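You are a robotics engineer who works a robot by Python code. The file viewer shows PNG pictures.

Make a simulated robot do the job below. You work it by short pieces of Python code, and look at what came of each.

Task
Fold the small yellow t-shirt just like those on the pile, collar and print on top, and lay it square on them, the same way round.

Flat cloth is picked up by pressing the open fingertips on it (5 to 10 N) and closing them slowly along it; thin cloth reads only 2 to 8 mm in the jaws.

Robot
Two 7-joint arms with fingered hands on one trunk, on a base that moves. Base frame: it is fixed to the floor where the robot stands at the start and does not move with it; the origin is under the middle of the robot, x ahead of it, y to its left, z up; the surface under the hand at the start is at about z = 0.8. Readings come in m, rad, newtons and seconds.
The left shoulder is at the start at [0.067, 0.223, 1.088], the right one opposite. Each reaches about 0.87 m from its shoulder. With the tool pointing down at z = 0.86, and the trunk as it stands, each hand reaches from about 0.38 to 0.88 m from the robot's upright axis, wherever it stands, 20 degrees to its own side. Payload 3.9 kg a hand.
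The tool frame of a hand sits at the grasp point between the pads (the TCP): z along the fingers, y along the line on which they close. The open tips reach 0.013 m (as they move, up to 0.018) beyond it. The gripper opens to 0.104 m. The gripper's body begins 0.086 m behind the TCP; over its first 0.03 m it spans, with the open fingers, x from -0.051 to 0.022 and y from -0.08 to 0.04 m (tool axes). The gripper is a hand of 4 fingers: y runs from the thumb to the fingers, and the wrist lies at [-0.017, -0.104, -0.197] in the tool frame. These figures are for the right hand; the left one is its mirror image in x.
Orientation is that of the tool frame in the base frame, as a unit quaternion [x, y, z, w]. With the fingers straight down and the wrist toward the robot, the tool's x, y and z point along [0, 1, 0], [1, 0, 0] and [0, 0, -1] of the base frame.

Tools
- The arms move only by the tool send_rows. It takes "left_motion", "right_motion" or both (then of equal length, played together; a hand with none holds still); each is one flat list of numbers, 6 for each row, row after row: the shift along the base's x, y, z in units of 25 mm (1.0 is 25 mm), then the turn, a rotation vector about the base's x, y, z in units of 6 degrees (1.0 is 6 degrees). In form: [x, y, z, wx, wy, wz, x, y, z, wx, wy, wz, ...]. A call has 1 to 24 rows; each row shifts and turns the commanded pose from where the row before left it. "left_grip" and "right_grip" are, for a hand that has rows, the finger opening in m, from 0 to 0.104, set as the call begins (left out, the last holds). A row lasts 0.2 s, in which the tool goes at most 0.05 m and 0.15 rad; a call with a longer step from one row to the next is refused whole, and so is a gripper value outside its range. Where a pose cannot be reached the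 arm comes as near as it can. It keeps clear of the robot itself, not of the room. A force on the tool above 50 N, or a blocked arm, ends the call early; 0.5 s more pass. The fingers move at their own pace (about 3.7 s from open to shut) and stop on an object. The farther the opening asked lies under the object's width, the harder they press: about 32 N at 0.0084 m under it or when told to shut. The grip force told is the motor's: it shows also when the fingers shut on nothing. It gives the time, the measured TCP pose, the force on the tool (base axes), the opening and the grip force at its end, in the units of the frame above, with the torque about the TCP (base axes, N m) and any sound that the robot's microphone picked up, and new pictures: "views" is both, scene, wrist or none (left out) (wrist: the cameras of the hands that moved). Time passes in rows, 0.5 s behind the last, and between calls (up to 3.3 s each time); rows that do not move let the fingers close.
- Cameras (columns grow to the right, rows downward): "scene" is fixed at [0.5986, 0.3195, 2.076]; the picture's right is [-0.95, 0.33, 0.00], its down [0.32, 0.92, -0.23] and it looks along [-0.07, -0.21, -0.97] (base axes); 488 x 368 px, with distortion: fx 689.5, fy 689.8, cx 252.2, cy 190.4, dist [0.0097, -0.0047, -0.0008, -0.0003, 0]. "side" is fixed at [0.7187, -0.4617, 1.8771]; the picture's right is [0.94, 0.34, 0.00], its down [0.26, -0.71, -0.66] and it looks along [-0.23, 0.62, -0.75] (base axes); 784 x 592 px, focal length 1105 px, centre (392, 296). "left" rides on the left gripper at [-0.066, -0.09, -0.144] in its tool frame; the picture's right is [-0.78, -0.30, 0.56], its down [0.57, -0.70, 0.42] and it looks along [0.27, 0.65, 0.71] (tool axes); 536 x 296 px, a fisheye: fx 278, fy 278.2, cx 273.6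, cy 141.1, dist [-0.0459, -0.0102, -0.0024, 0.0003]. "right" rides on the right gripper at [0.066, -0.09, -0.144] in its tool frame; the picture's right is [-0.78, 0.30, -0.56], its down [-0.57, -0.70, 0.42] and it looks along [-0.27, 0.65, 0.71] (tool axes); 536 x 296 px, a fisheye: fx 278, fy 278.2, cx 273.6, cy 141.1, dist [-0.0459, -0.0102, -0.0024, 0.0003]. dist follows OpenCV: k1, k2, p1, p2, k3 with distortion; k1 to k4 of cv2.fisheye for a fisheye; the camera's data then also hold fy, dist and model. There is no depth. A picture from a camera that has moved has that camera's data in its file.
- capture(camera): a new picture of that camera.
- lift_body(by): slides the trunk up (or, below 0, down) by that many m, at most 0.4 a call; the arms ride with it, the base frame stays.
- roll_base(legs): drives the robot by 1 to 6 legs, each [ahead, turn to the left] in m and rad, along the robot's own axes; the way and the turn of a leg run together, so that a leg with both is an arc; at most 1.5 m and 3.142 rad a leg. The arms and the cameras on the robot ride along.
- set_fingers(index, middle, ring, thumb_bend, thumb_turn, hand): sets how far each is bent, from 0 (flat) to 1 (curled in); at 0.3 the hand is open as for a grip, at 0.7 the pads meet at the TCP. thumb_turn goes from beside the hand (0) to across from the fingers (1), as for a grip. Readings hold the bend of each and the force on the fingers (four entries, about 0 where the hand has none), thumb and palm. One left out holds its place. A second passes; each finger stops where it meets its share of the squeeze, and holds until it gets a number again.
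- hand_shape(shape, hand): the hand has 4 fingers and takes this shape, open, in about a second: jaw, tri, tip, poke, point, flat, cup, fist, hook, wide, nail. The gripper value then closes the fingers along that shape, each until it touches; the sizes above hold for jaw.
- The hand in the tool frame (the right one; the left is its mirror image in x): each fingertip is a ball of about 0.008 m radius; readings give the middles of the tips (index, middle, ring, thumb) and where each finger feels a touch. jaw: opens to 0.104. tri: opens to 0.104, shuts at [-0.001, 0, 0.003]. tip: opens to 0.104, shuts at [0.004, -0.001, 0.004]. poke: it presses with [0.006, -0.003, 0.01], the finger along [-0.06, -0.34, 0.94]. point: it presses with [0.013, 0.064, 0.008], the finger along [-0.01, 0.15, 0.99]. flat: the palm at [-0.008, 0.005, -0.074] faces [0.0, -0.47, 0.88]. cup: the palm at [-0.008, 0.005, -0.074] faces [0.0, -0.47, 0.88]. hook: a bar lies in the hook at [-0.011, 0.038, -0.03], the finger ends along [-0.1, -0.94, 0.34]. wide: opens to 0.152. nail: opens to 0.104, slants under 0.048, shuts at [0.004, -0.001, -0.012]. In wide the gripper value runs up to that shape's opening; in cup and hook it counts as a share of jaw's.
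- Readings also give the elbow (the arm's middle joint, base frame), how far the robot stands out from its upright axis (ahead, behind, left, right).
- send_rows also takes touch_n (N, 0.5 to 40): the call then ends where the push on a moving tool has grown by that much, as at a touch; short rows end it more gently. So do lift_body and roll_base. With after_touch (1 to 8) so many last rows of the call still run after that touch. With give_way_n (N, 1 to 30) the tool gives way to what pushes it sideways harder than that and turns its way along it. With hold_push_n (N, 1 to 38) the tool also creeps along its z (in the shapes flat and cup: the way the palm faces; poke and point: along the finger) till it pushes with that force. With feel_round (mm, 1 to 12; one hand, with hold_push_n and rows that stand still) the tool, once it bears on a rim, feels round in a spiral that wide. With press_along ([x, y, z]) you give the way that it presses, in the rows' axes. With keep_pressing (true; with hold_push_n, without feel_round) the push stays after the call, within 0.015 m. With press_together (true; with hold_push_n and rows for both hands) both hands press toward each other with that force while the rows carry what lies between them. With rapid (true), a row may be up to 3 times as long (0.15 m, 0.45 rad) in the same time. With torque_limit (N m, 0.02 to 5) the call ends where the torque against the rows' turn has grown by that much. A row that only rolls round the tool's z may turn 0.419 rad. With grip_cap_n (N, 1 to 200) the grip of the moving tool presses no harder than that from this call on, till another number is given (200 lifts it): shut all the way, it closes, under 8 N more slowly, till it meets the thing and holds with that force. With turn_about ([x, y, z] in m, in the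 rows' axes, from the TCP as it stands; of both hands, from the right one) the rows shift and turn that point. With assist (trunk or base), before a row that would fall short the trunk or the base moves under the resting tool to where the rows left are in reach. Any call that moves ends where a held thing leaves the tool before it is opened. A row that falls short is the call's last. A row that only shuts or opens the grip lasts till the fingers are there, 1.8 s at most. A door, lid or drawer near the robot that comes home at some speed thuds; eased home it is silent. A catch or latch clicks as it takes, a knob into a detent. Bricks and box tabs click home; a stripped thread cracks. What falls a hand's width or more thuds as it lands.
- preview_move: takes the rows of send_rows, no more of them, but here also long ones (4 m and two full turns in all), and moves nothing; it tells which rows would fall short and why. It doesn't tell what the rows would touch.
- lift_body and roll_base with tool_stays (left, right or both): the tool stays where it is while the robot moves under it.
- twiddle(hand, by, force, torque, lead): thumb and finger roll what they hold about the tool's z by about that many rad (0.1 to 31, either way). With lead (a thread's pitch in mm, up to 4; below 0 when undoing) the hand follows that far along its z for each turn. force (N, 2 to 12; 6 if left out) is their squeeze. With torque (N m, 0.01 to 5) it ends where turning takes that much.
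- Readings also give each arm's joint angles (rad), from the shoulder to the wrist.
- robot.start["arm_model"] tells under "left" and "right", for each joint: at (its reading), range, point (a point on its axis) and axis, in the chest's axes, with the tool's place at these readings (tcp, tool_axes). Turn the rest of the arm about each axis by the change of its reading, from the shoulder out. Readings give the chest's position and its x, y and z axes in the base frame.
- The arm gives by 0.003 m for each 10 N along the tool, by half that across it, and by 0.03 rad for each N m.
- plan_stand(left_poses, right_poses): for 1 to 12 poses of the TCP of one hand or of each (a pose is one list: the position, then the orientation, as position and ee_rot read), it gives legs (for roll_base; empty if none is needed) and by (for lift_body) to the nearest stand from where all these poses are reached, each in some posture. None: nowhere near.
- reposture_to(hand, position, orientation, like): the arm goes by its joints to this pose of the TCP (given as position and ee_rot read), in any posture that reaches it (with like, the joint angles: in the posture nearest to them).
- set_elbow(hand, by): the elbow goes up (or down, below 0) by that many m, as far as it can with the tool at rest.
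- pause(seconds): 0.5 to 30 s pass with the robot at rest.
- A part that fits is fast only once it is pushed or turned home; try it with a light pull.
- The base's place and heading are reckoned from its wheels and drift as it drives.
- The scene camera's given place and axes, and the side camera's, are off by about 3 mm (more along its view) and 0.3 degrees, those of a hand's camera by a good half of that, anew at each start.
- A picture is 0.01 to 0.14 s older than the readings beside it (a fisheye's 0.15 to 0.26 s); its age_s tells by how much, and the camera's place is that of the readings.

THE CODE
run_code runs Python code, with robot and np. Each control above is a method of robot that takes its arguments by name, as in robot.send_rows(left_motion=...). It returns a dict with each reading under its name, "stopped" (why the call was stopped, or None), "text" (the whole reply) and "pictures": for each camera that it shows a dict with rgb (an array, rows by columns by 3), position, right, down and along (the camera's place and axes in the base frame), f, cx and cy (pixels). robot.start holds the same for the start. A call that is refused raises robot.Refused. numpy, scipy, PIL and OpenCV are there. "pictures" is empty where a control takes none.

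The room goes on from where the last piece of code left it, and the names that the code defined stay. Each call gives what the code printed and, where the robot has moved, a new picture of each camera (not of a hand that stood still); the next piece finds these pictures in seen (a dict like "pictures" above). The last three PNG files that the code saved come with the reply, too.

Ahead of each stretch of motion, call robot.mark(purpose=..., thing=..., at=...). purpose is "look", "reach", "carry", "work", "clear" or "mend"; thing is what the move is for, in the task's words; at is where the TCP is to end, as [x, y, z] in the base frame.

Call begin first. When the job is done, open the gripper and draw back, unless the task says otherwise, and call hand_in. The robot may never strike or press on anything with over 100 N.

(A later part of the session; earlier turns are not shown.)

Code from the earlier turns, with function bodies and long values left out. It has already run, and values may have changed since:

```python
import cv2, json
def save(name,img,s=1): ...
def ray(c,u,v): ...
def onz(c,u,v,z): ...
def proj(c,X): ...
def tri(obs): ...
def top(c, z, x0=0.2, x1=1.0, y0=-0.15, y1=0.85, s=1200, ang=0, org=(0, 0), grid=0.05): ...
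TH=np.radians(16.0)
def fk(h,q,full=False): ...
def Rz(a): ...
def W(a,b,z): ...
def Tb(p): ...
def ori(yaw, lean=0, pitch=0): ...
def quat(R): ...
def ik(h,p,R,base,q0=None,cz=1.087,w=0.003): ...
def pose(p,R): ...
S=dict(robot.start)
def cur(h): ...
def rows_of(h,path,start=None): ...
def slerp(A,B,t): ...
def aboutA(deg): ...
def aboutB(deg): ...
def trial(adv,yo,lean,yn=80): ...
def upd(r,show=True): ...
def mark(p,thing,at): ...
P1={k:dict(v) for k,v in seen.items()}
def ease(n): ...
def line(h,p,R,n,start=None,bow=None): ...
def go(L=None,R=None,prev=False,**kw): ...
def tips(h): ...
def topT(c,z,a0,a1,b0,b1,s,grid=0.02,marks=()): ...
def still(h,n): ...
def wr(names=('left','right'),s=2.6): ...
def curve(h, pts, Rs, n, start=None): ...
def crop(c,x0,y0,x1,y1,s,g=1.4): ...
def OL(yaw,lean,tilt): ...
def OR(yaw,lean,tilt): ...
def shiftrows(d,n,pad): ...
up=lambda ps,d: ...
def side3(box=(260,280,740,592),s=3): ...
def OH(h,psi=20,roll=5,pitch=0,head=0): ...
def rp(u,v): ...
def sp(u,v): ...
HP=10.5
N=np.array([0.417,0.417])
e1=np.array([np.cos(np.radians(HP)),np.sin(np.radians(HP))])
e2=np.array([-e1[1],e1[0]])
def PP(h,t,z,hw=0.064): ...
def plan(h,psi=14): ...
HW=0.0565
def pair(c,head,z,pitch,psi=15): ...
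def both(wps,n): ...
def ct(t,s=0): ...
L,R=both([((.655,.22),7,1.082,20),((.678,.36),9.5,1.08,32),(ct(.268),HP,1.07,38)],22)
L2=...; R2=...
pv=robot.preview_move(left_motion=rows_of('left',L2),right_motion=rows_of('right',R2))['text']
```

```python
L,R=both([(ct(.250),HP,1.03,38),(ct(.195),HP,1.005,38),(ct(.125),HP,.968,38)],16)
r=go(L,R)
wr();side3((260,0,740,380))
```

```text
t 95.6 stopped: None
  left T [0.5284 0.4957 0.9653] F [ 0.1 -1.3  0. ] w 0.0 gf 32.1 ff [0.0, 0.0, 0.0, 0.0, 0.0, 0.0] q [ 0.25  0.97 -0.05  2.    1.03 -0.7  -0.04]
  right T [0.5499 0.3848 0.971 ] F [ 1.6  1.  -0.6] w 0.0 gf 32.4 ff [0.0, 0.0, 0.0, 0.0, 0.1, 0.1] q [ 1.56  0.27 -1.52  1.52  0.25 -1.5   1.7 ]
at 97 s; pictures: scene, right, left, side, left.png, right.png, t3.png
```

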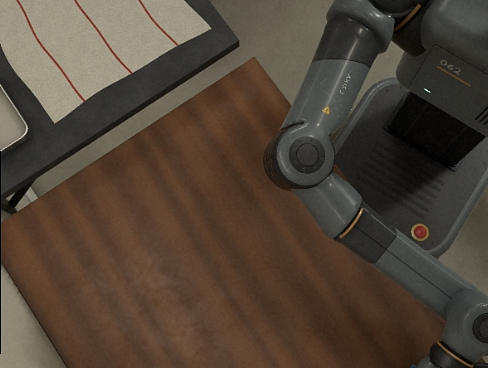

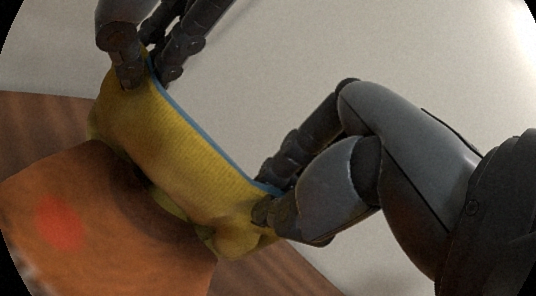

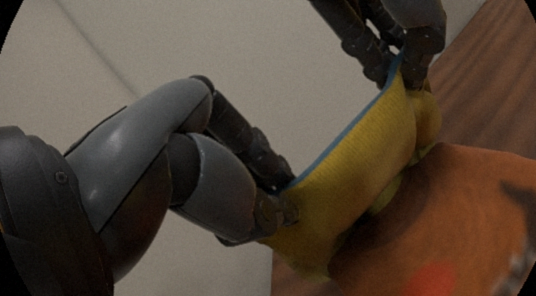

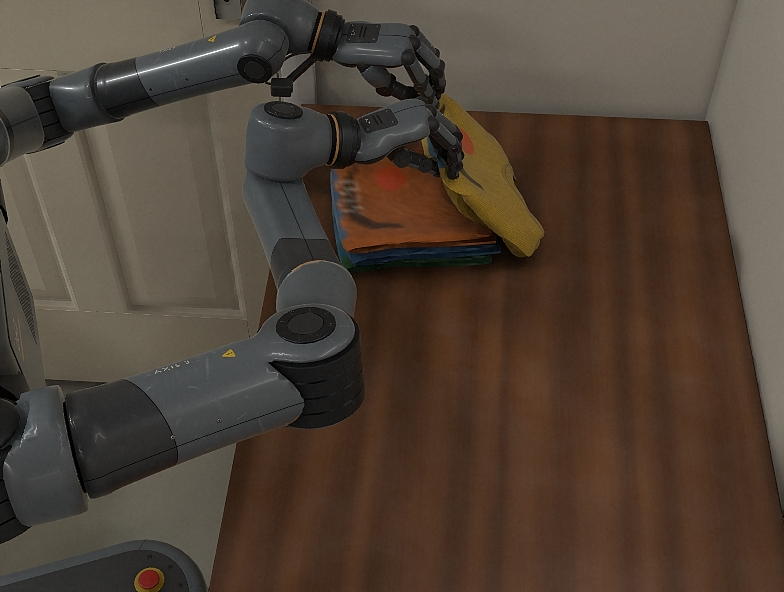

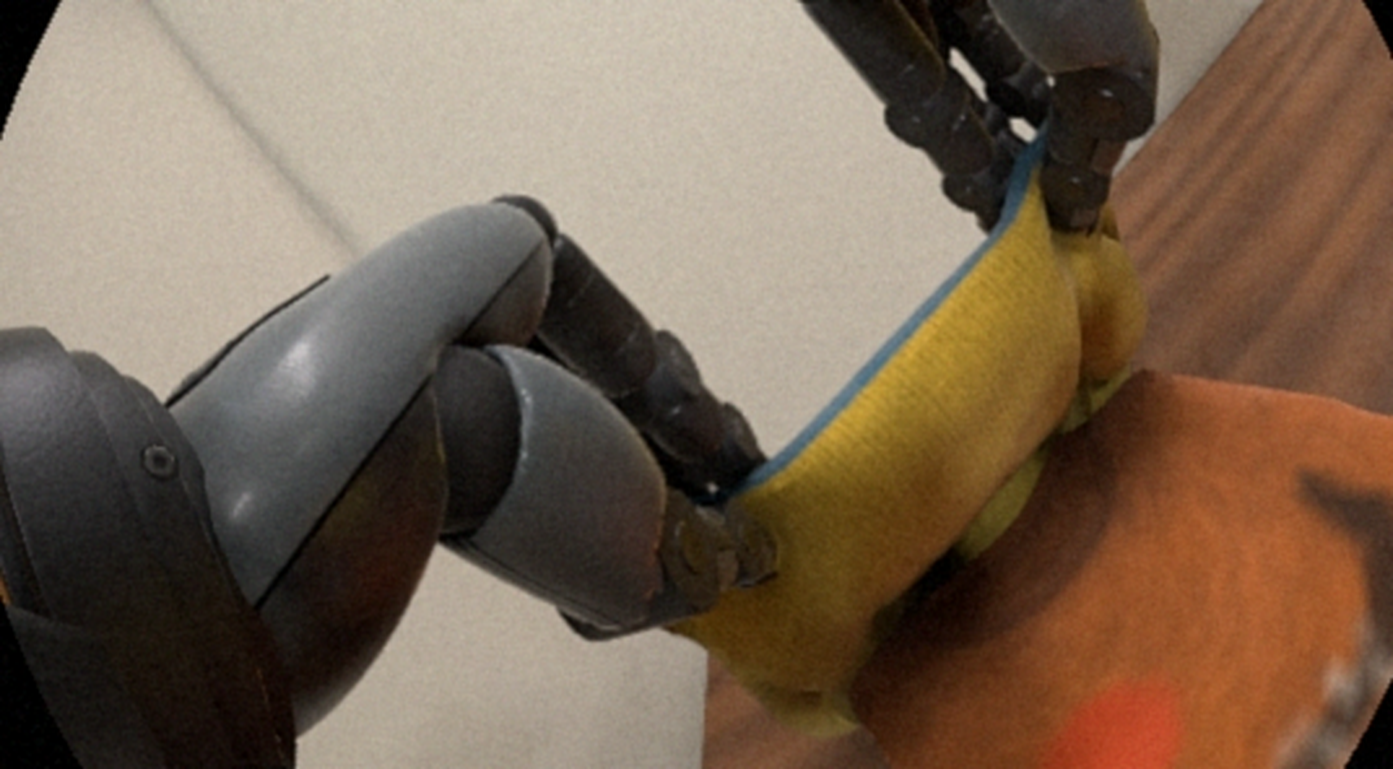

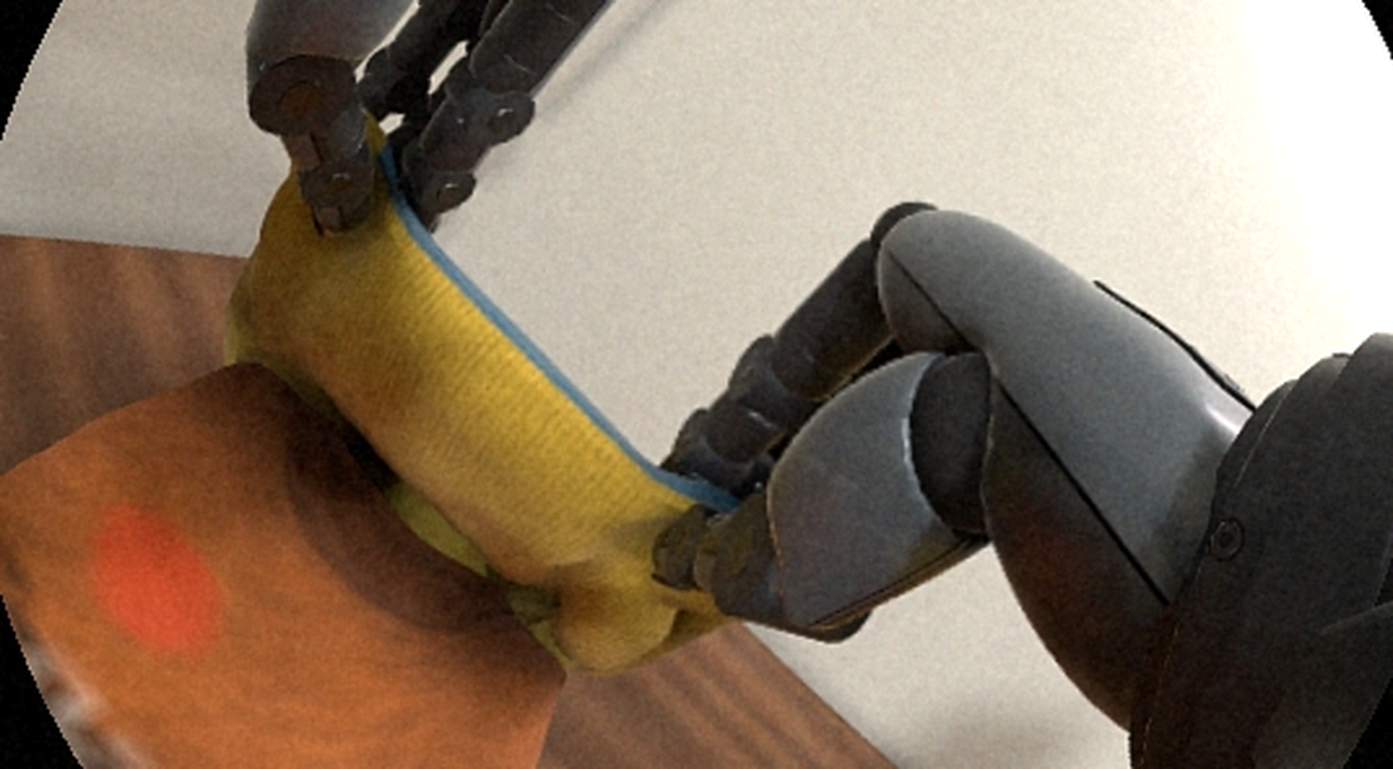

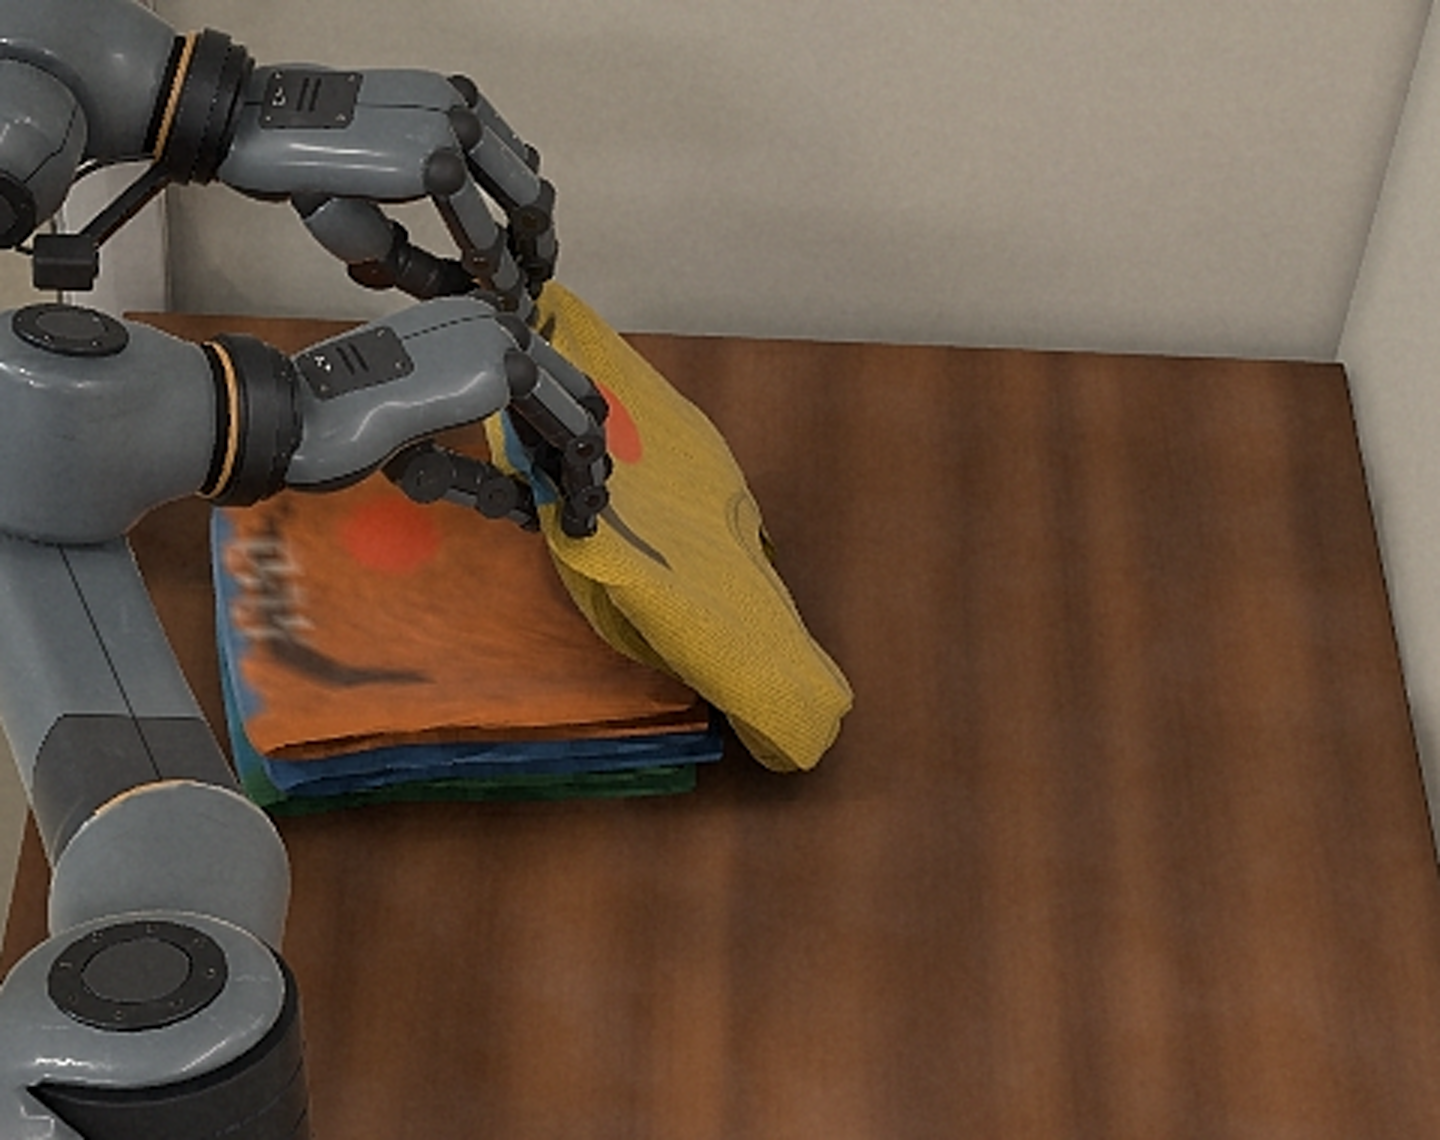

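```python
def topP(c,z,t0=-0.06,t1=0.28,s0=-0.14,s1=0.14,s=2400,marks=()):
    o=W(N[0],N[1],0)[:2]
    im=top(c,z,t0,t1,s0,s1,s=s,ang=TH+np.radians(HP),org=o,grid=0.02)
    for m in marks: cv2.circle(im,(int((s1-m[1])*s),int((t1-m[0])*s)),5,(255,0,255),2)
    return im
def toP(p): d=Tb(p)[:2]-N;return np.array([d@e1,d@e2,p[2]])
mk=[toP(S[h+'_position']) for h in('left','right')];print(np.round(mk,4))
save('t1.png',np.hstack([topP(seen['left'],0.857,marks=mk),topP(seen['right'],0.862,marks=mk)]))
save('t2.png',np.hstack([topP(P1['side'],0.861),topP(seen['side'],0.861)]))
```

```text
[[ 0.1239  0.057   0.9653]
 [ 0.1248 -0.0558  0.971 ]]
at 97 s; pictures: t1.png, t2.png
```

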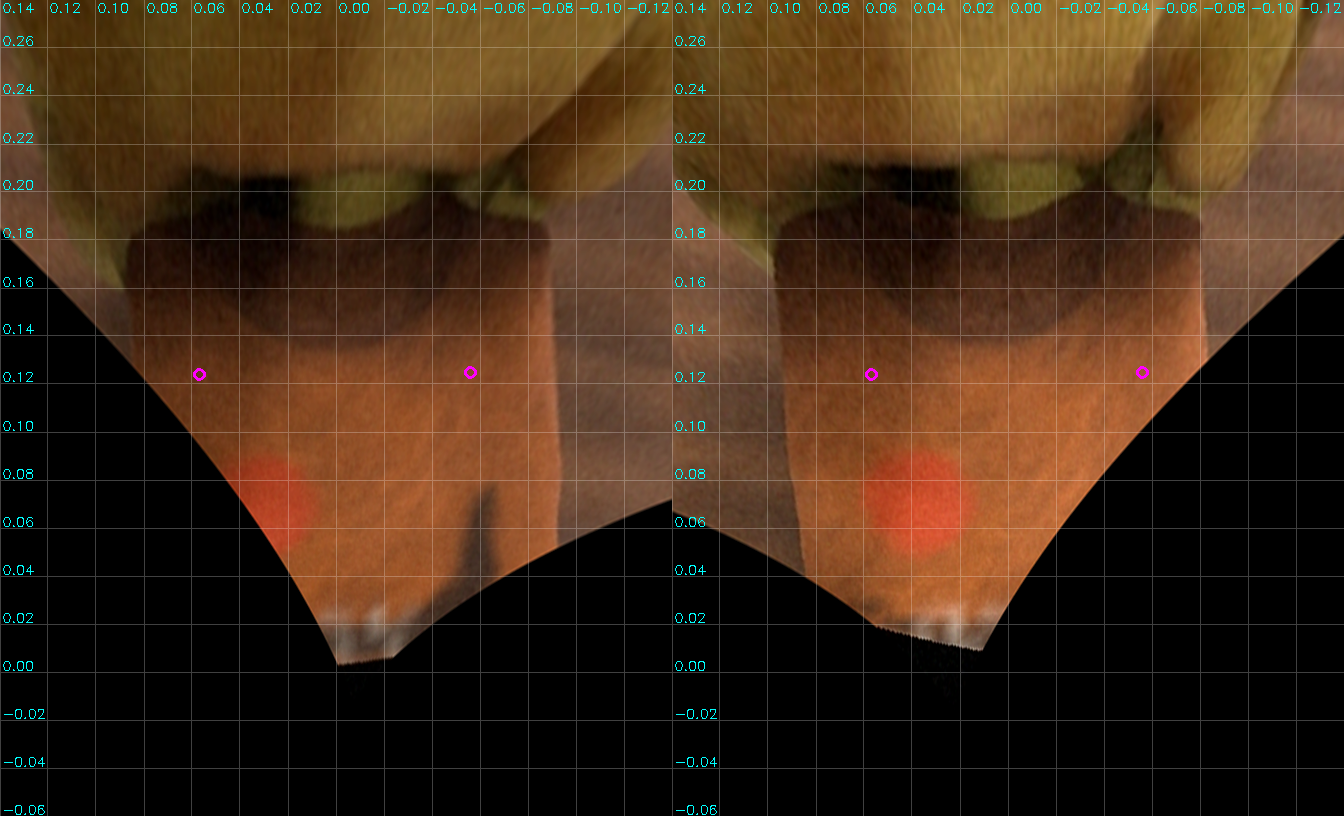

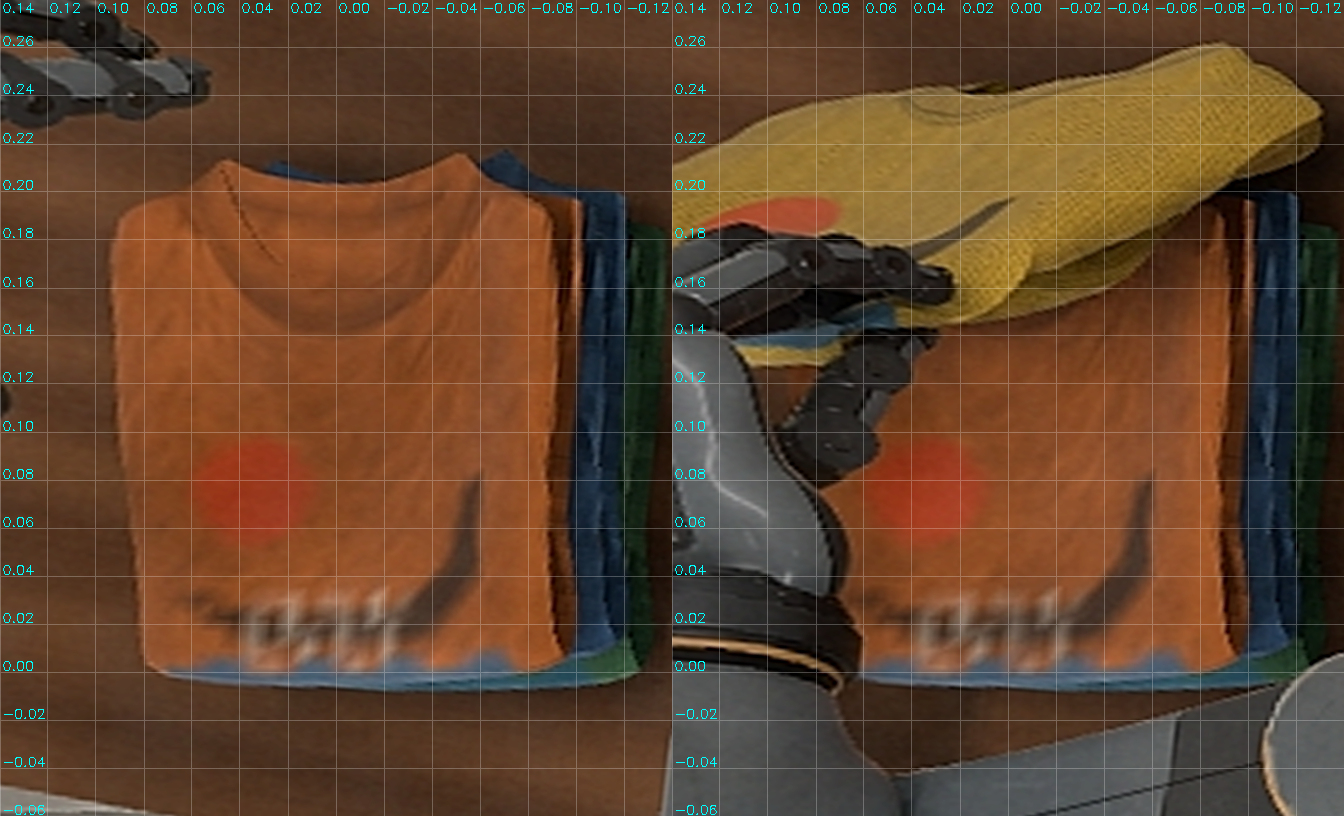

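```python
L,R=both([(ct(.072,.001),HP,.926,40),(ct(.021,.001),HP,.886,42)],14)
r=go(L,R)
wr();save('t2.png',np.hstack([topP(P1['side'],0.861),topP(robot.capture(camera='side')['pictures']['side'],0.882)]))
```

```text
t 100.2 stopped: None
  left T [0.4279 0.4776 0.8841] F [ 0.8 -1.3  1.2] w 0.0 gf 32.0 ff [0.1, 0.1, 0.0, 0.0, 0.0, 0.0] q [-0.28  0.93  0.11  2.24  1.1  -0.43 -0.27]
  right T [0.4477 0.366  0.8894] F [2.9 1.  1.9] w 0.0 gf 32.4 ff [0.0, 0.0, 0.0, 0.0, 0.0, 0.1] q [ 1.44  0.12 -1.67  1.62  0.1  -1.76  1.86]
at 100 s; pictures: scene, right, left, side, left.png, right.png, t2.png
```

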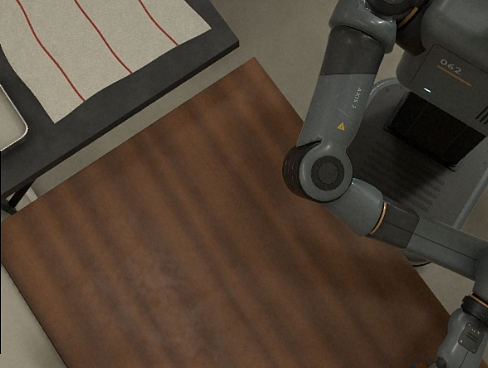

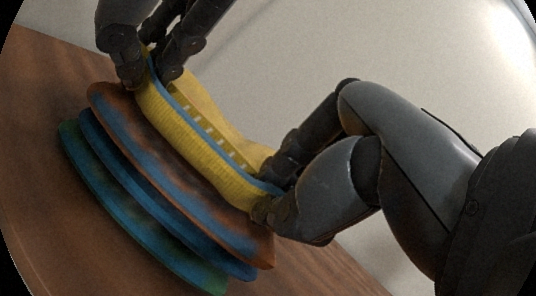

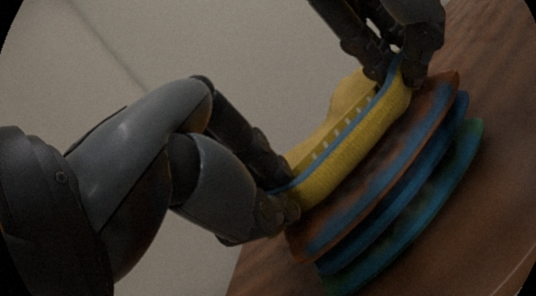

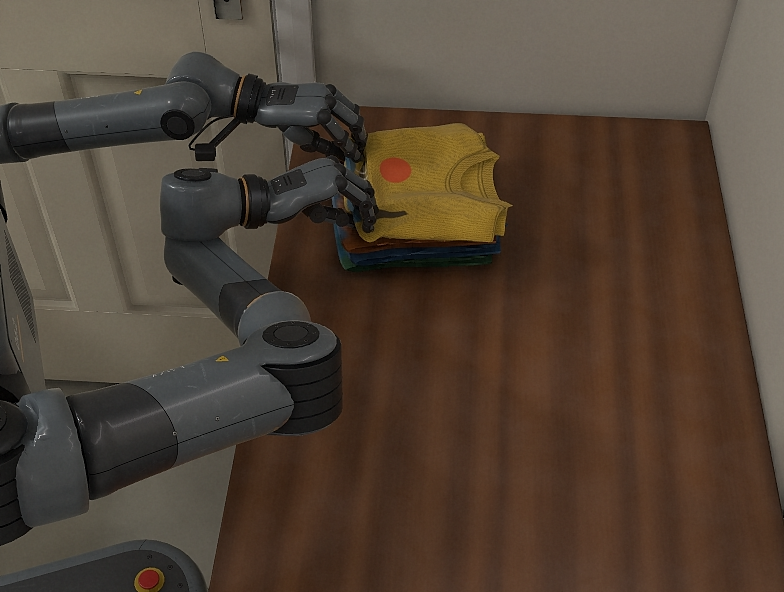

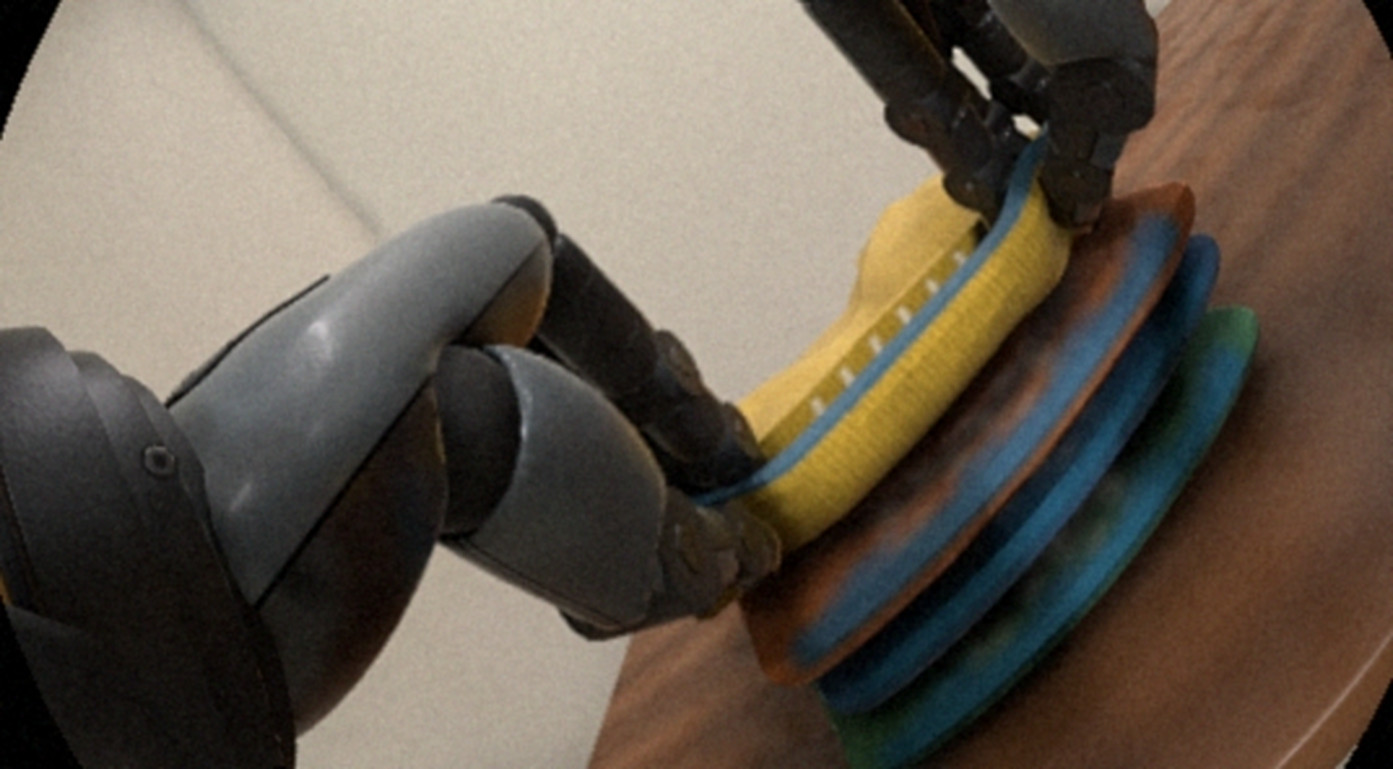

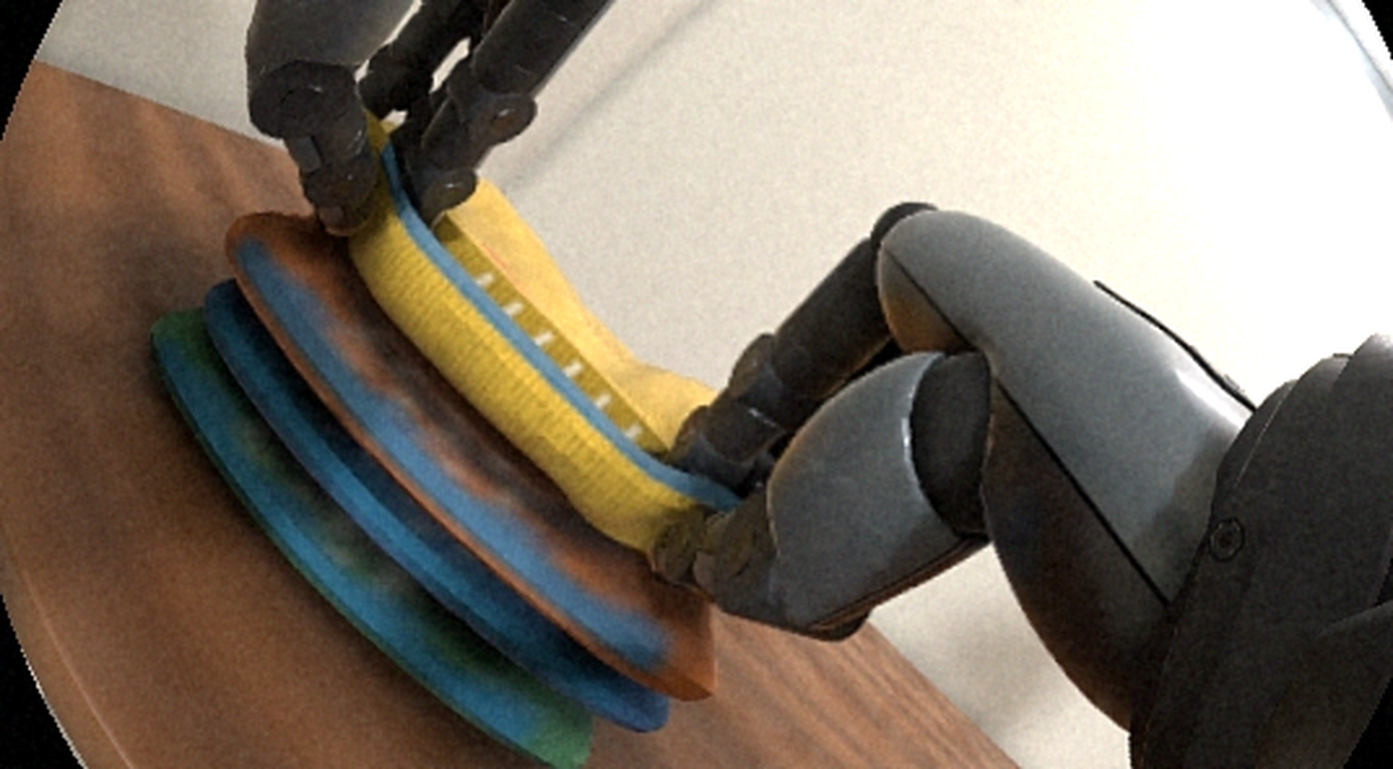

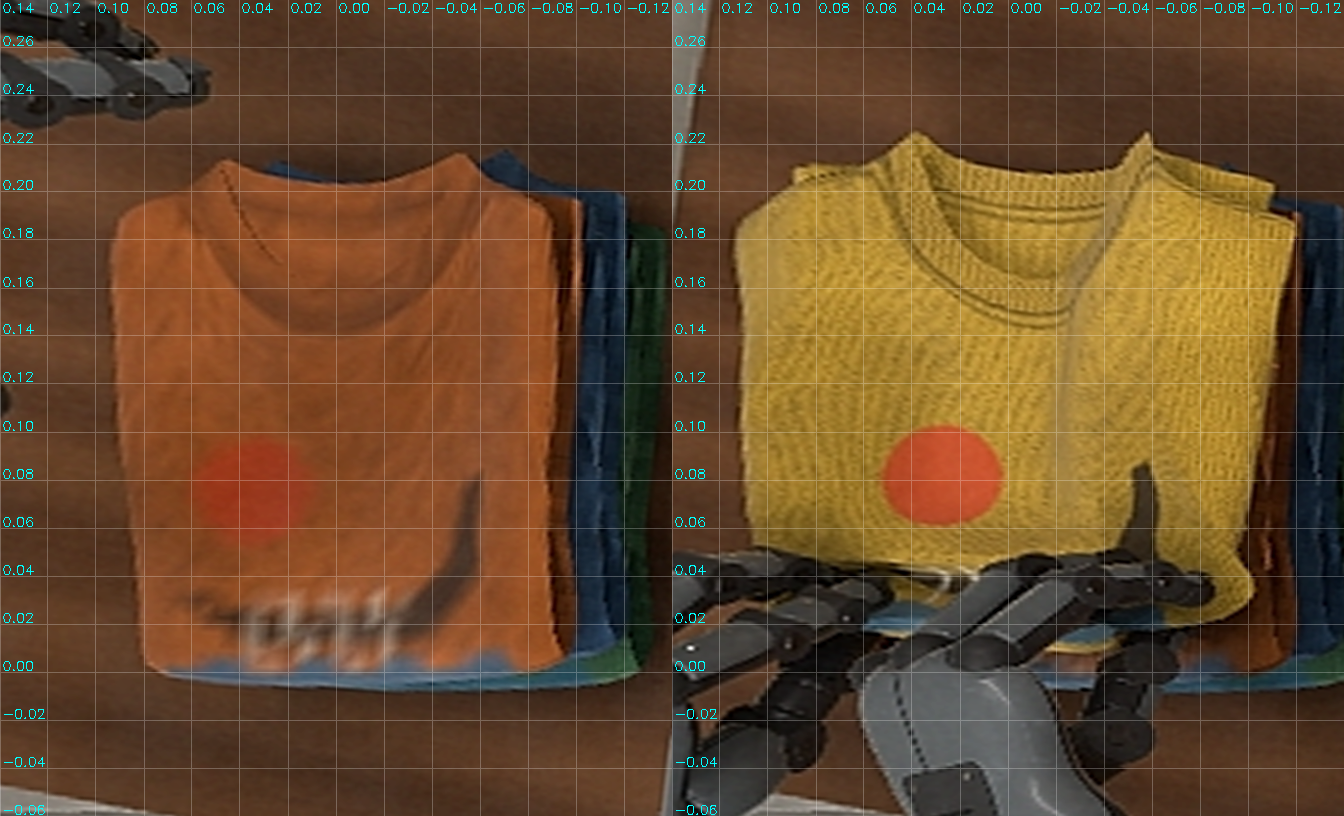

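```python
L,R=both([(ct(.012,.001),HP,.888,43)],4)
r=go(L,R)
mark('clear','yellow t-shirt on the pile',W(*ct(-.03),.97))
L,R=both([(ct(.004,.001),HP,.899,42)],7)
r=go(L,R,left_grip=0.04,right_grip=0.04)
wr();save('t2.png',np.hstack([topP(P1['side'],0.861),topP(robot.capture(camera='side')['pictures']['side'],0.882)]))
```

```text
t 101.6 stopped: None
  left T [0.4184 0.4759 0.8847] F [ 0.8 -0.9  1.5] w 0.0 gf 32.2 ff [0.0, 0.0, 0.0, 0.0, 0.0, 0.0] q [-0.34  0.95  0.14  2.26  1.16 -0.39 -0.31]
  right T [0.4389 0.3651 0.8906] F [2.5 0.7 0.9] w 0.0 gf 31.9 ff [0.1, 0.1, 0.1, 0.1, 0.0, 0.0] q [ 1.45  0.1  -1.7   1.63  0.09 -1.78  1.88]
t 103.4 stopped: None
  left T [0.4099 0.4748 0.8958] F [-0.2 -0.3  0.5] w 0.0419 gf 0.1 ff [0.0, 0.0, 0.1, 0.0, 0.0, 0.0] q [-0.36  0.95  0.18  2.3   1.14 -0.44 -0.26]
  right T [0.4309 0.3621 0.902 ] F [ 1.7 -0.4 -0.4] w 0.0403 gf 0.0 ff [0.0, 0.0, 0.1, 0.0, 0.0, 0.0] q [ 1.45  0.11 -1.66  1.67  0.11 -1.8   1.85]
at 103 s; pictures: scene, right, left, side, left.png, right.png, t2.png
```

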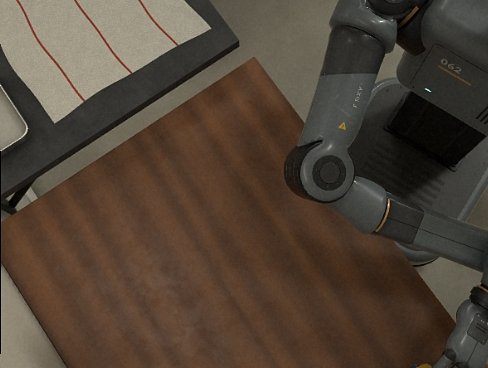

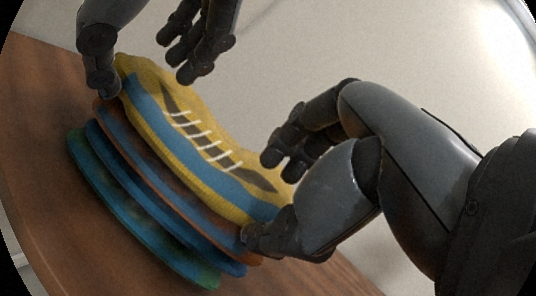

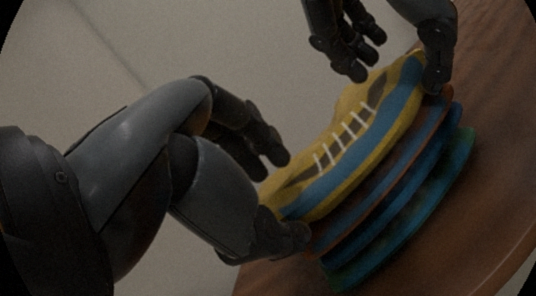

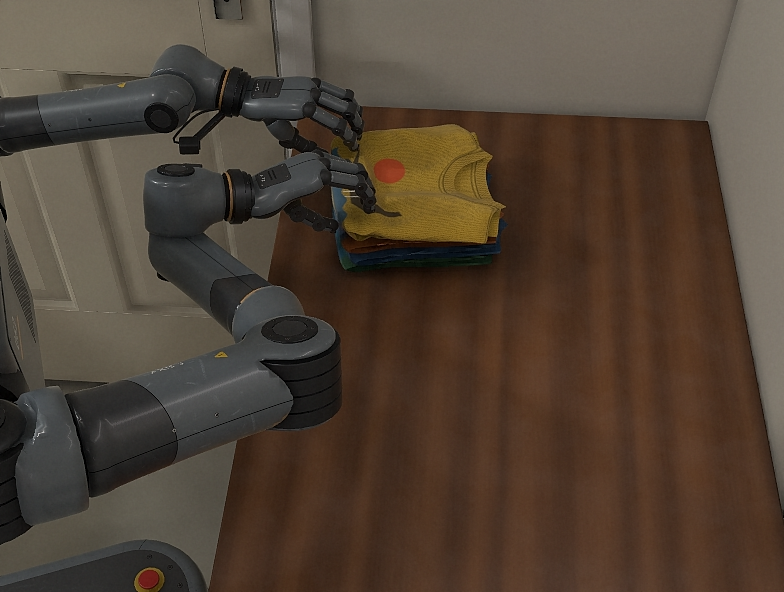

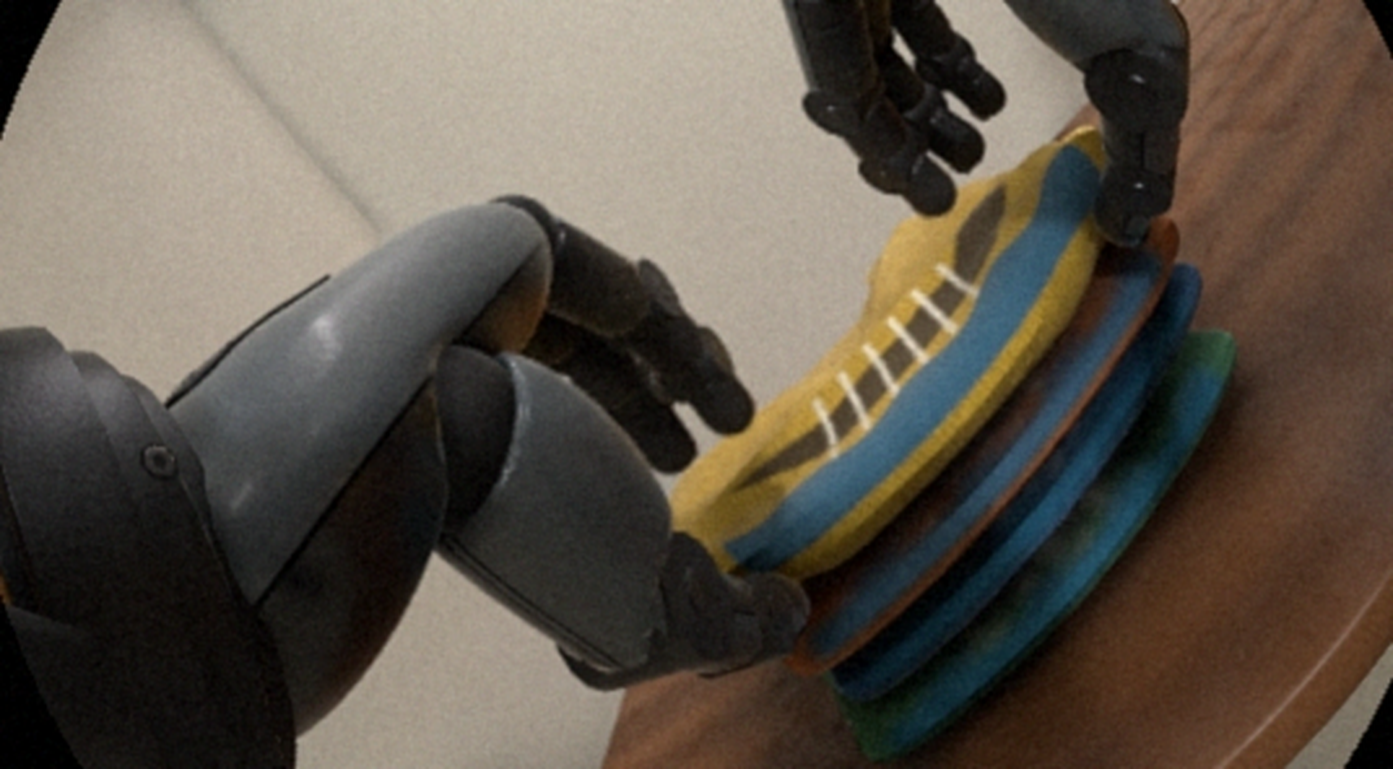

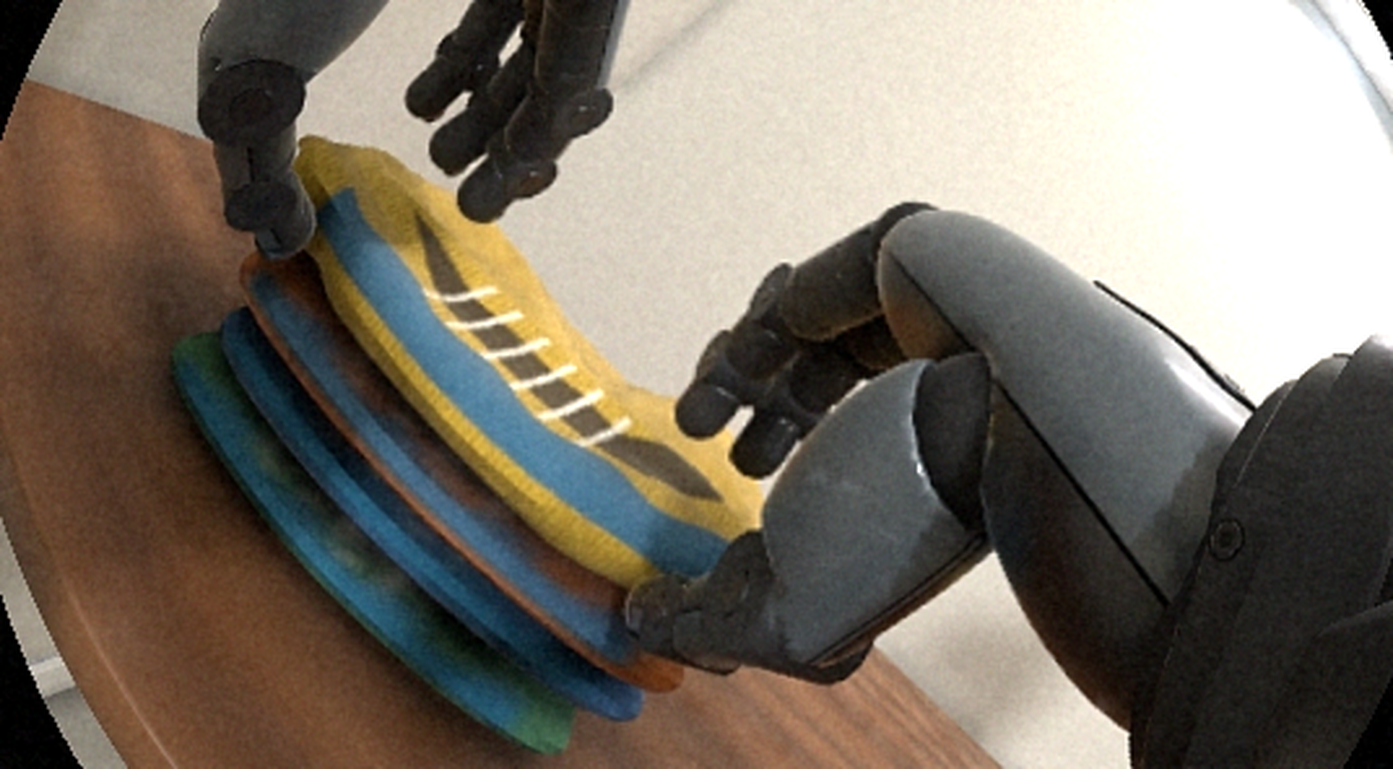

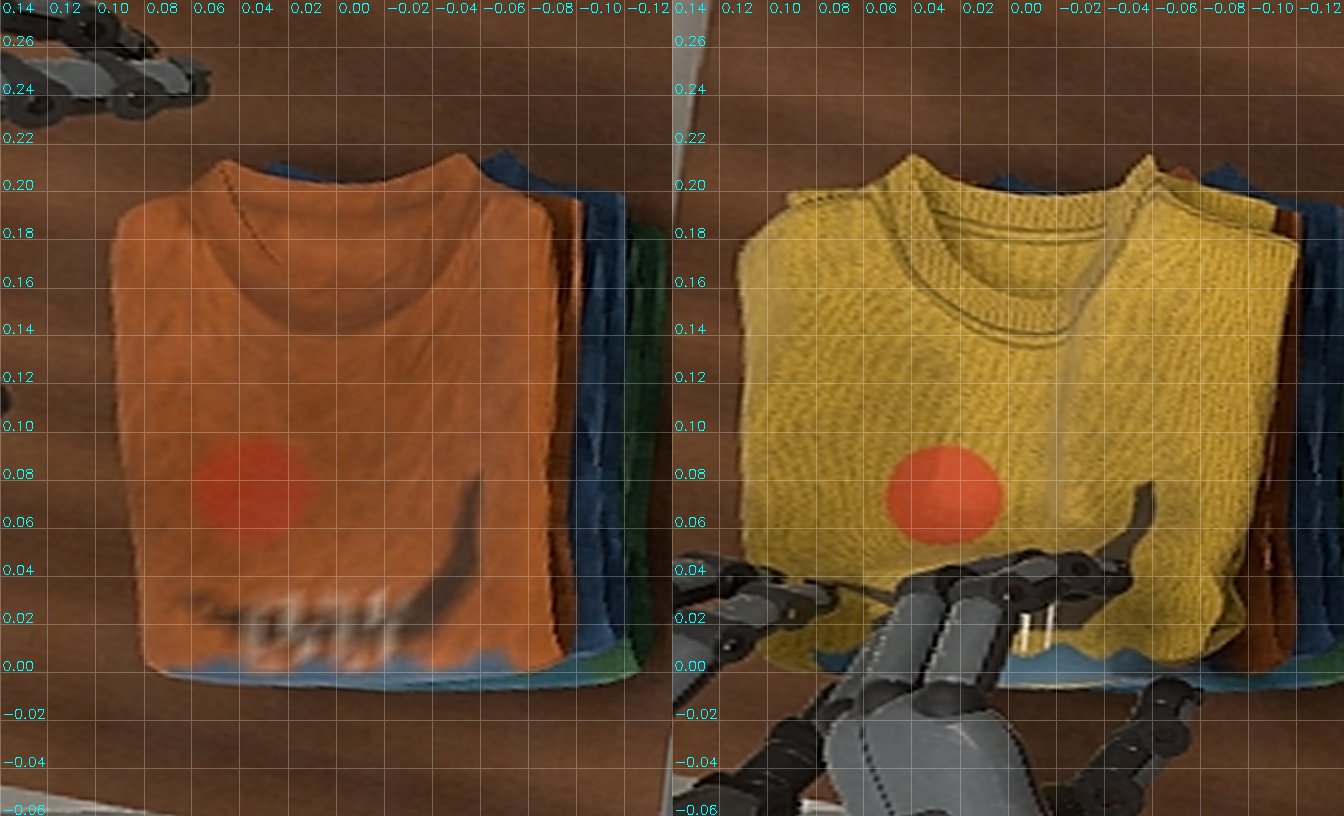

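```python
def pp(t,s,z): p=ct(t,s);return (p[0],p[1],z)
L=curve('left',[pp(-.012,.066,.935),pp(.0,.10,1.02)],[OH('left',15,4,34,HP-2),OH('left',15,4,2,HP-2)],12)
R=curve('right',[pp(-.012,-.066,.941),pp(.0,-.10,1.025)],[OH('right',15,4,34,HP-2),OH('right',20,4,2,HP)],12)
pv=robot.preview_move(left_motion=rows_of('left',L),right_motion=rows_of('right',R))['text'];print(pv)
if pv.startswith('every row'):
    mark('clear','yellow t-shirt on the pile',W(*ct(0),1.02))
    r=go(L,R,left_grip=0.104,right_grip=0.104)
cs={n:robot.capture(camera=n)['pictures'][n] for n in('side','left','right')}
wr();save('t2.png',crop(cs['side'],315,110,525,290,7))
```

```text
every row is in reach
left fingertips at the last pose, as now bent (base frame): [[0.271, 0.6, 1.017], [0.268, 0.62, 1.017], [0.264, 0.641, 1.018], [0.213, 0.6, 1.015]]
right fingertips at the last pose, as now bent (base frame): [[0.342, 0.454, 1.023], [0.357, 0.44, 1.021], [0.372, 0.425, 1.024], [0.31, 0.406, 1.021]]
t 106.4 stopped: None
  left T [0.3986 0.5148 1.0197] F [-0.2 -0.  -0.2] w 0.1022 gf 0.1 ff [0.0, 0.0, 0.0, 0.0, 0.0, 0.0] q [ 0.31  1.58  0.04  1.96  1.78 -1.19  0.02]
  right T [0.4346 0.3197 1.0249] F [ 0.   0.  -0.2] w 0.1027 gf 0.0 ff [0.0, 0.0, 0.1, 0.0, 0.0, 0.0] q [ 1.41  0.32 -0.96  1.85  0.81 -1.8   1.43]
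at 106 s; pictures: scene, right, left, side, left.png, right.png, t2.png
```

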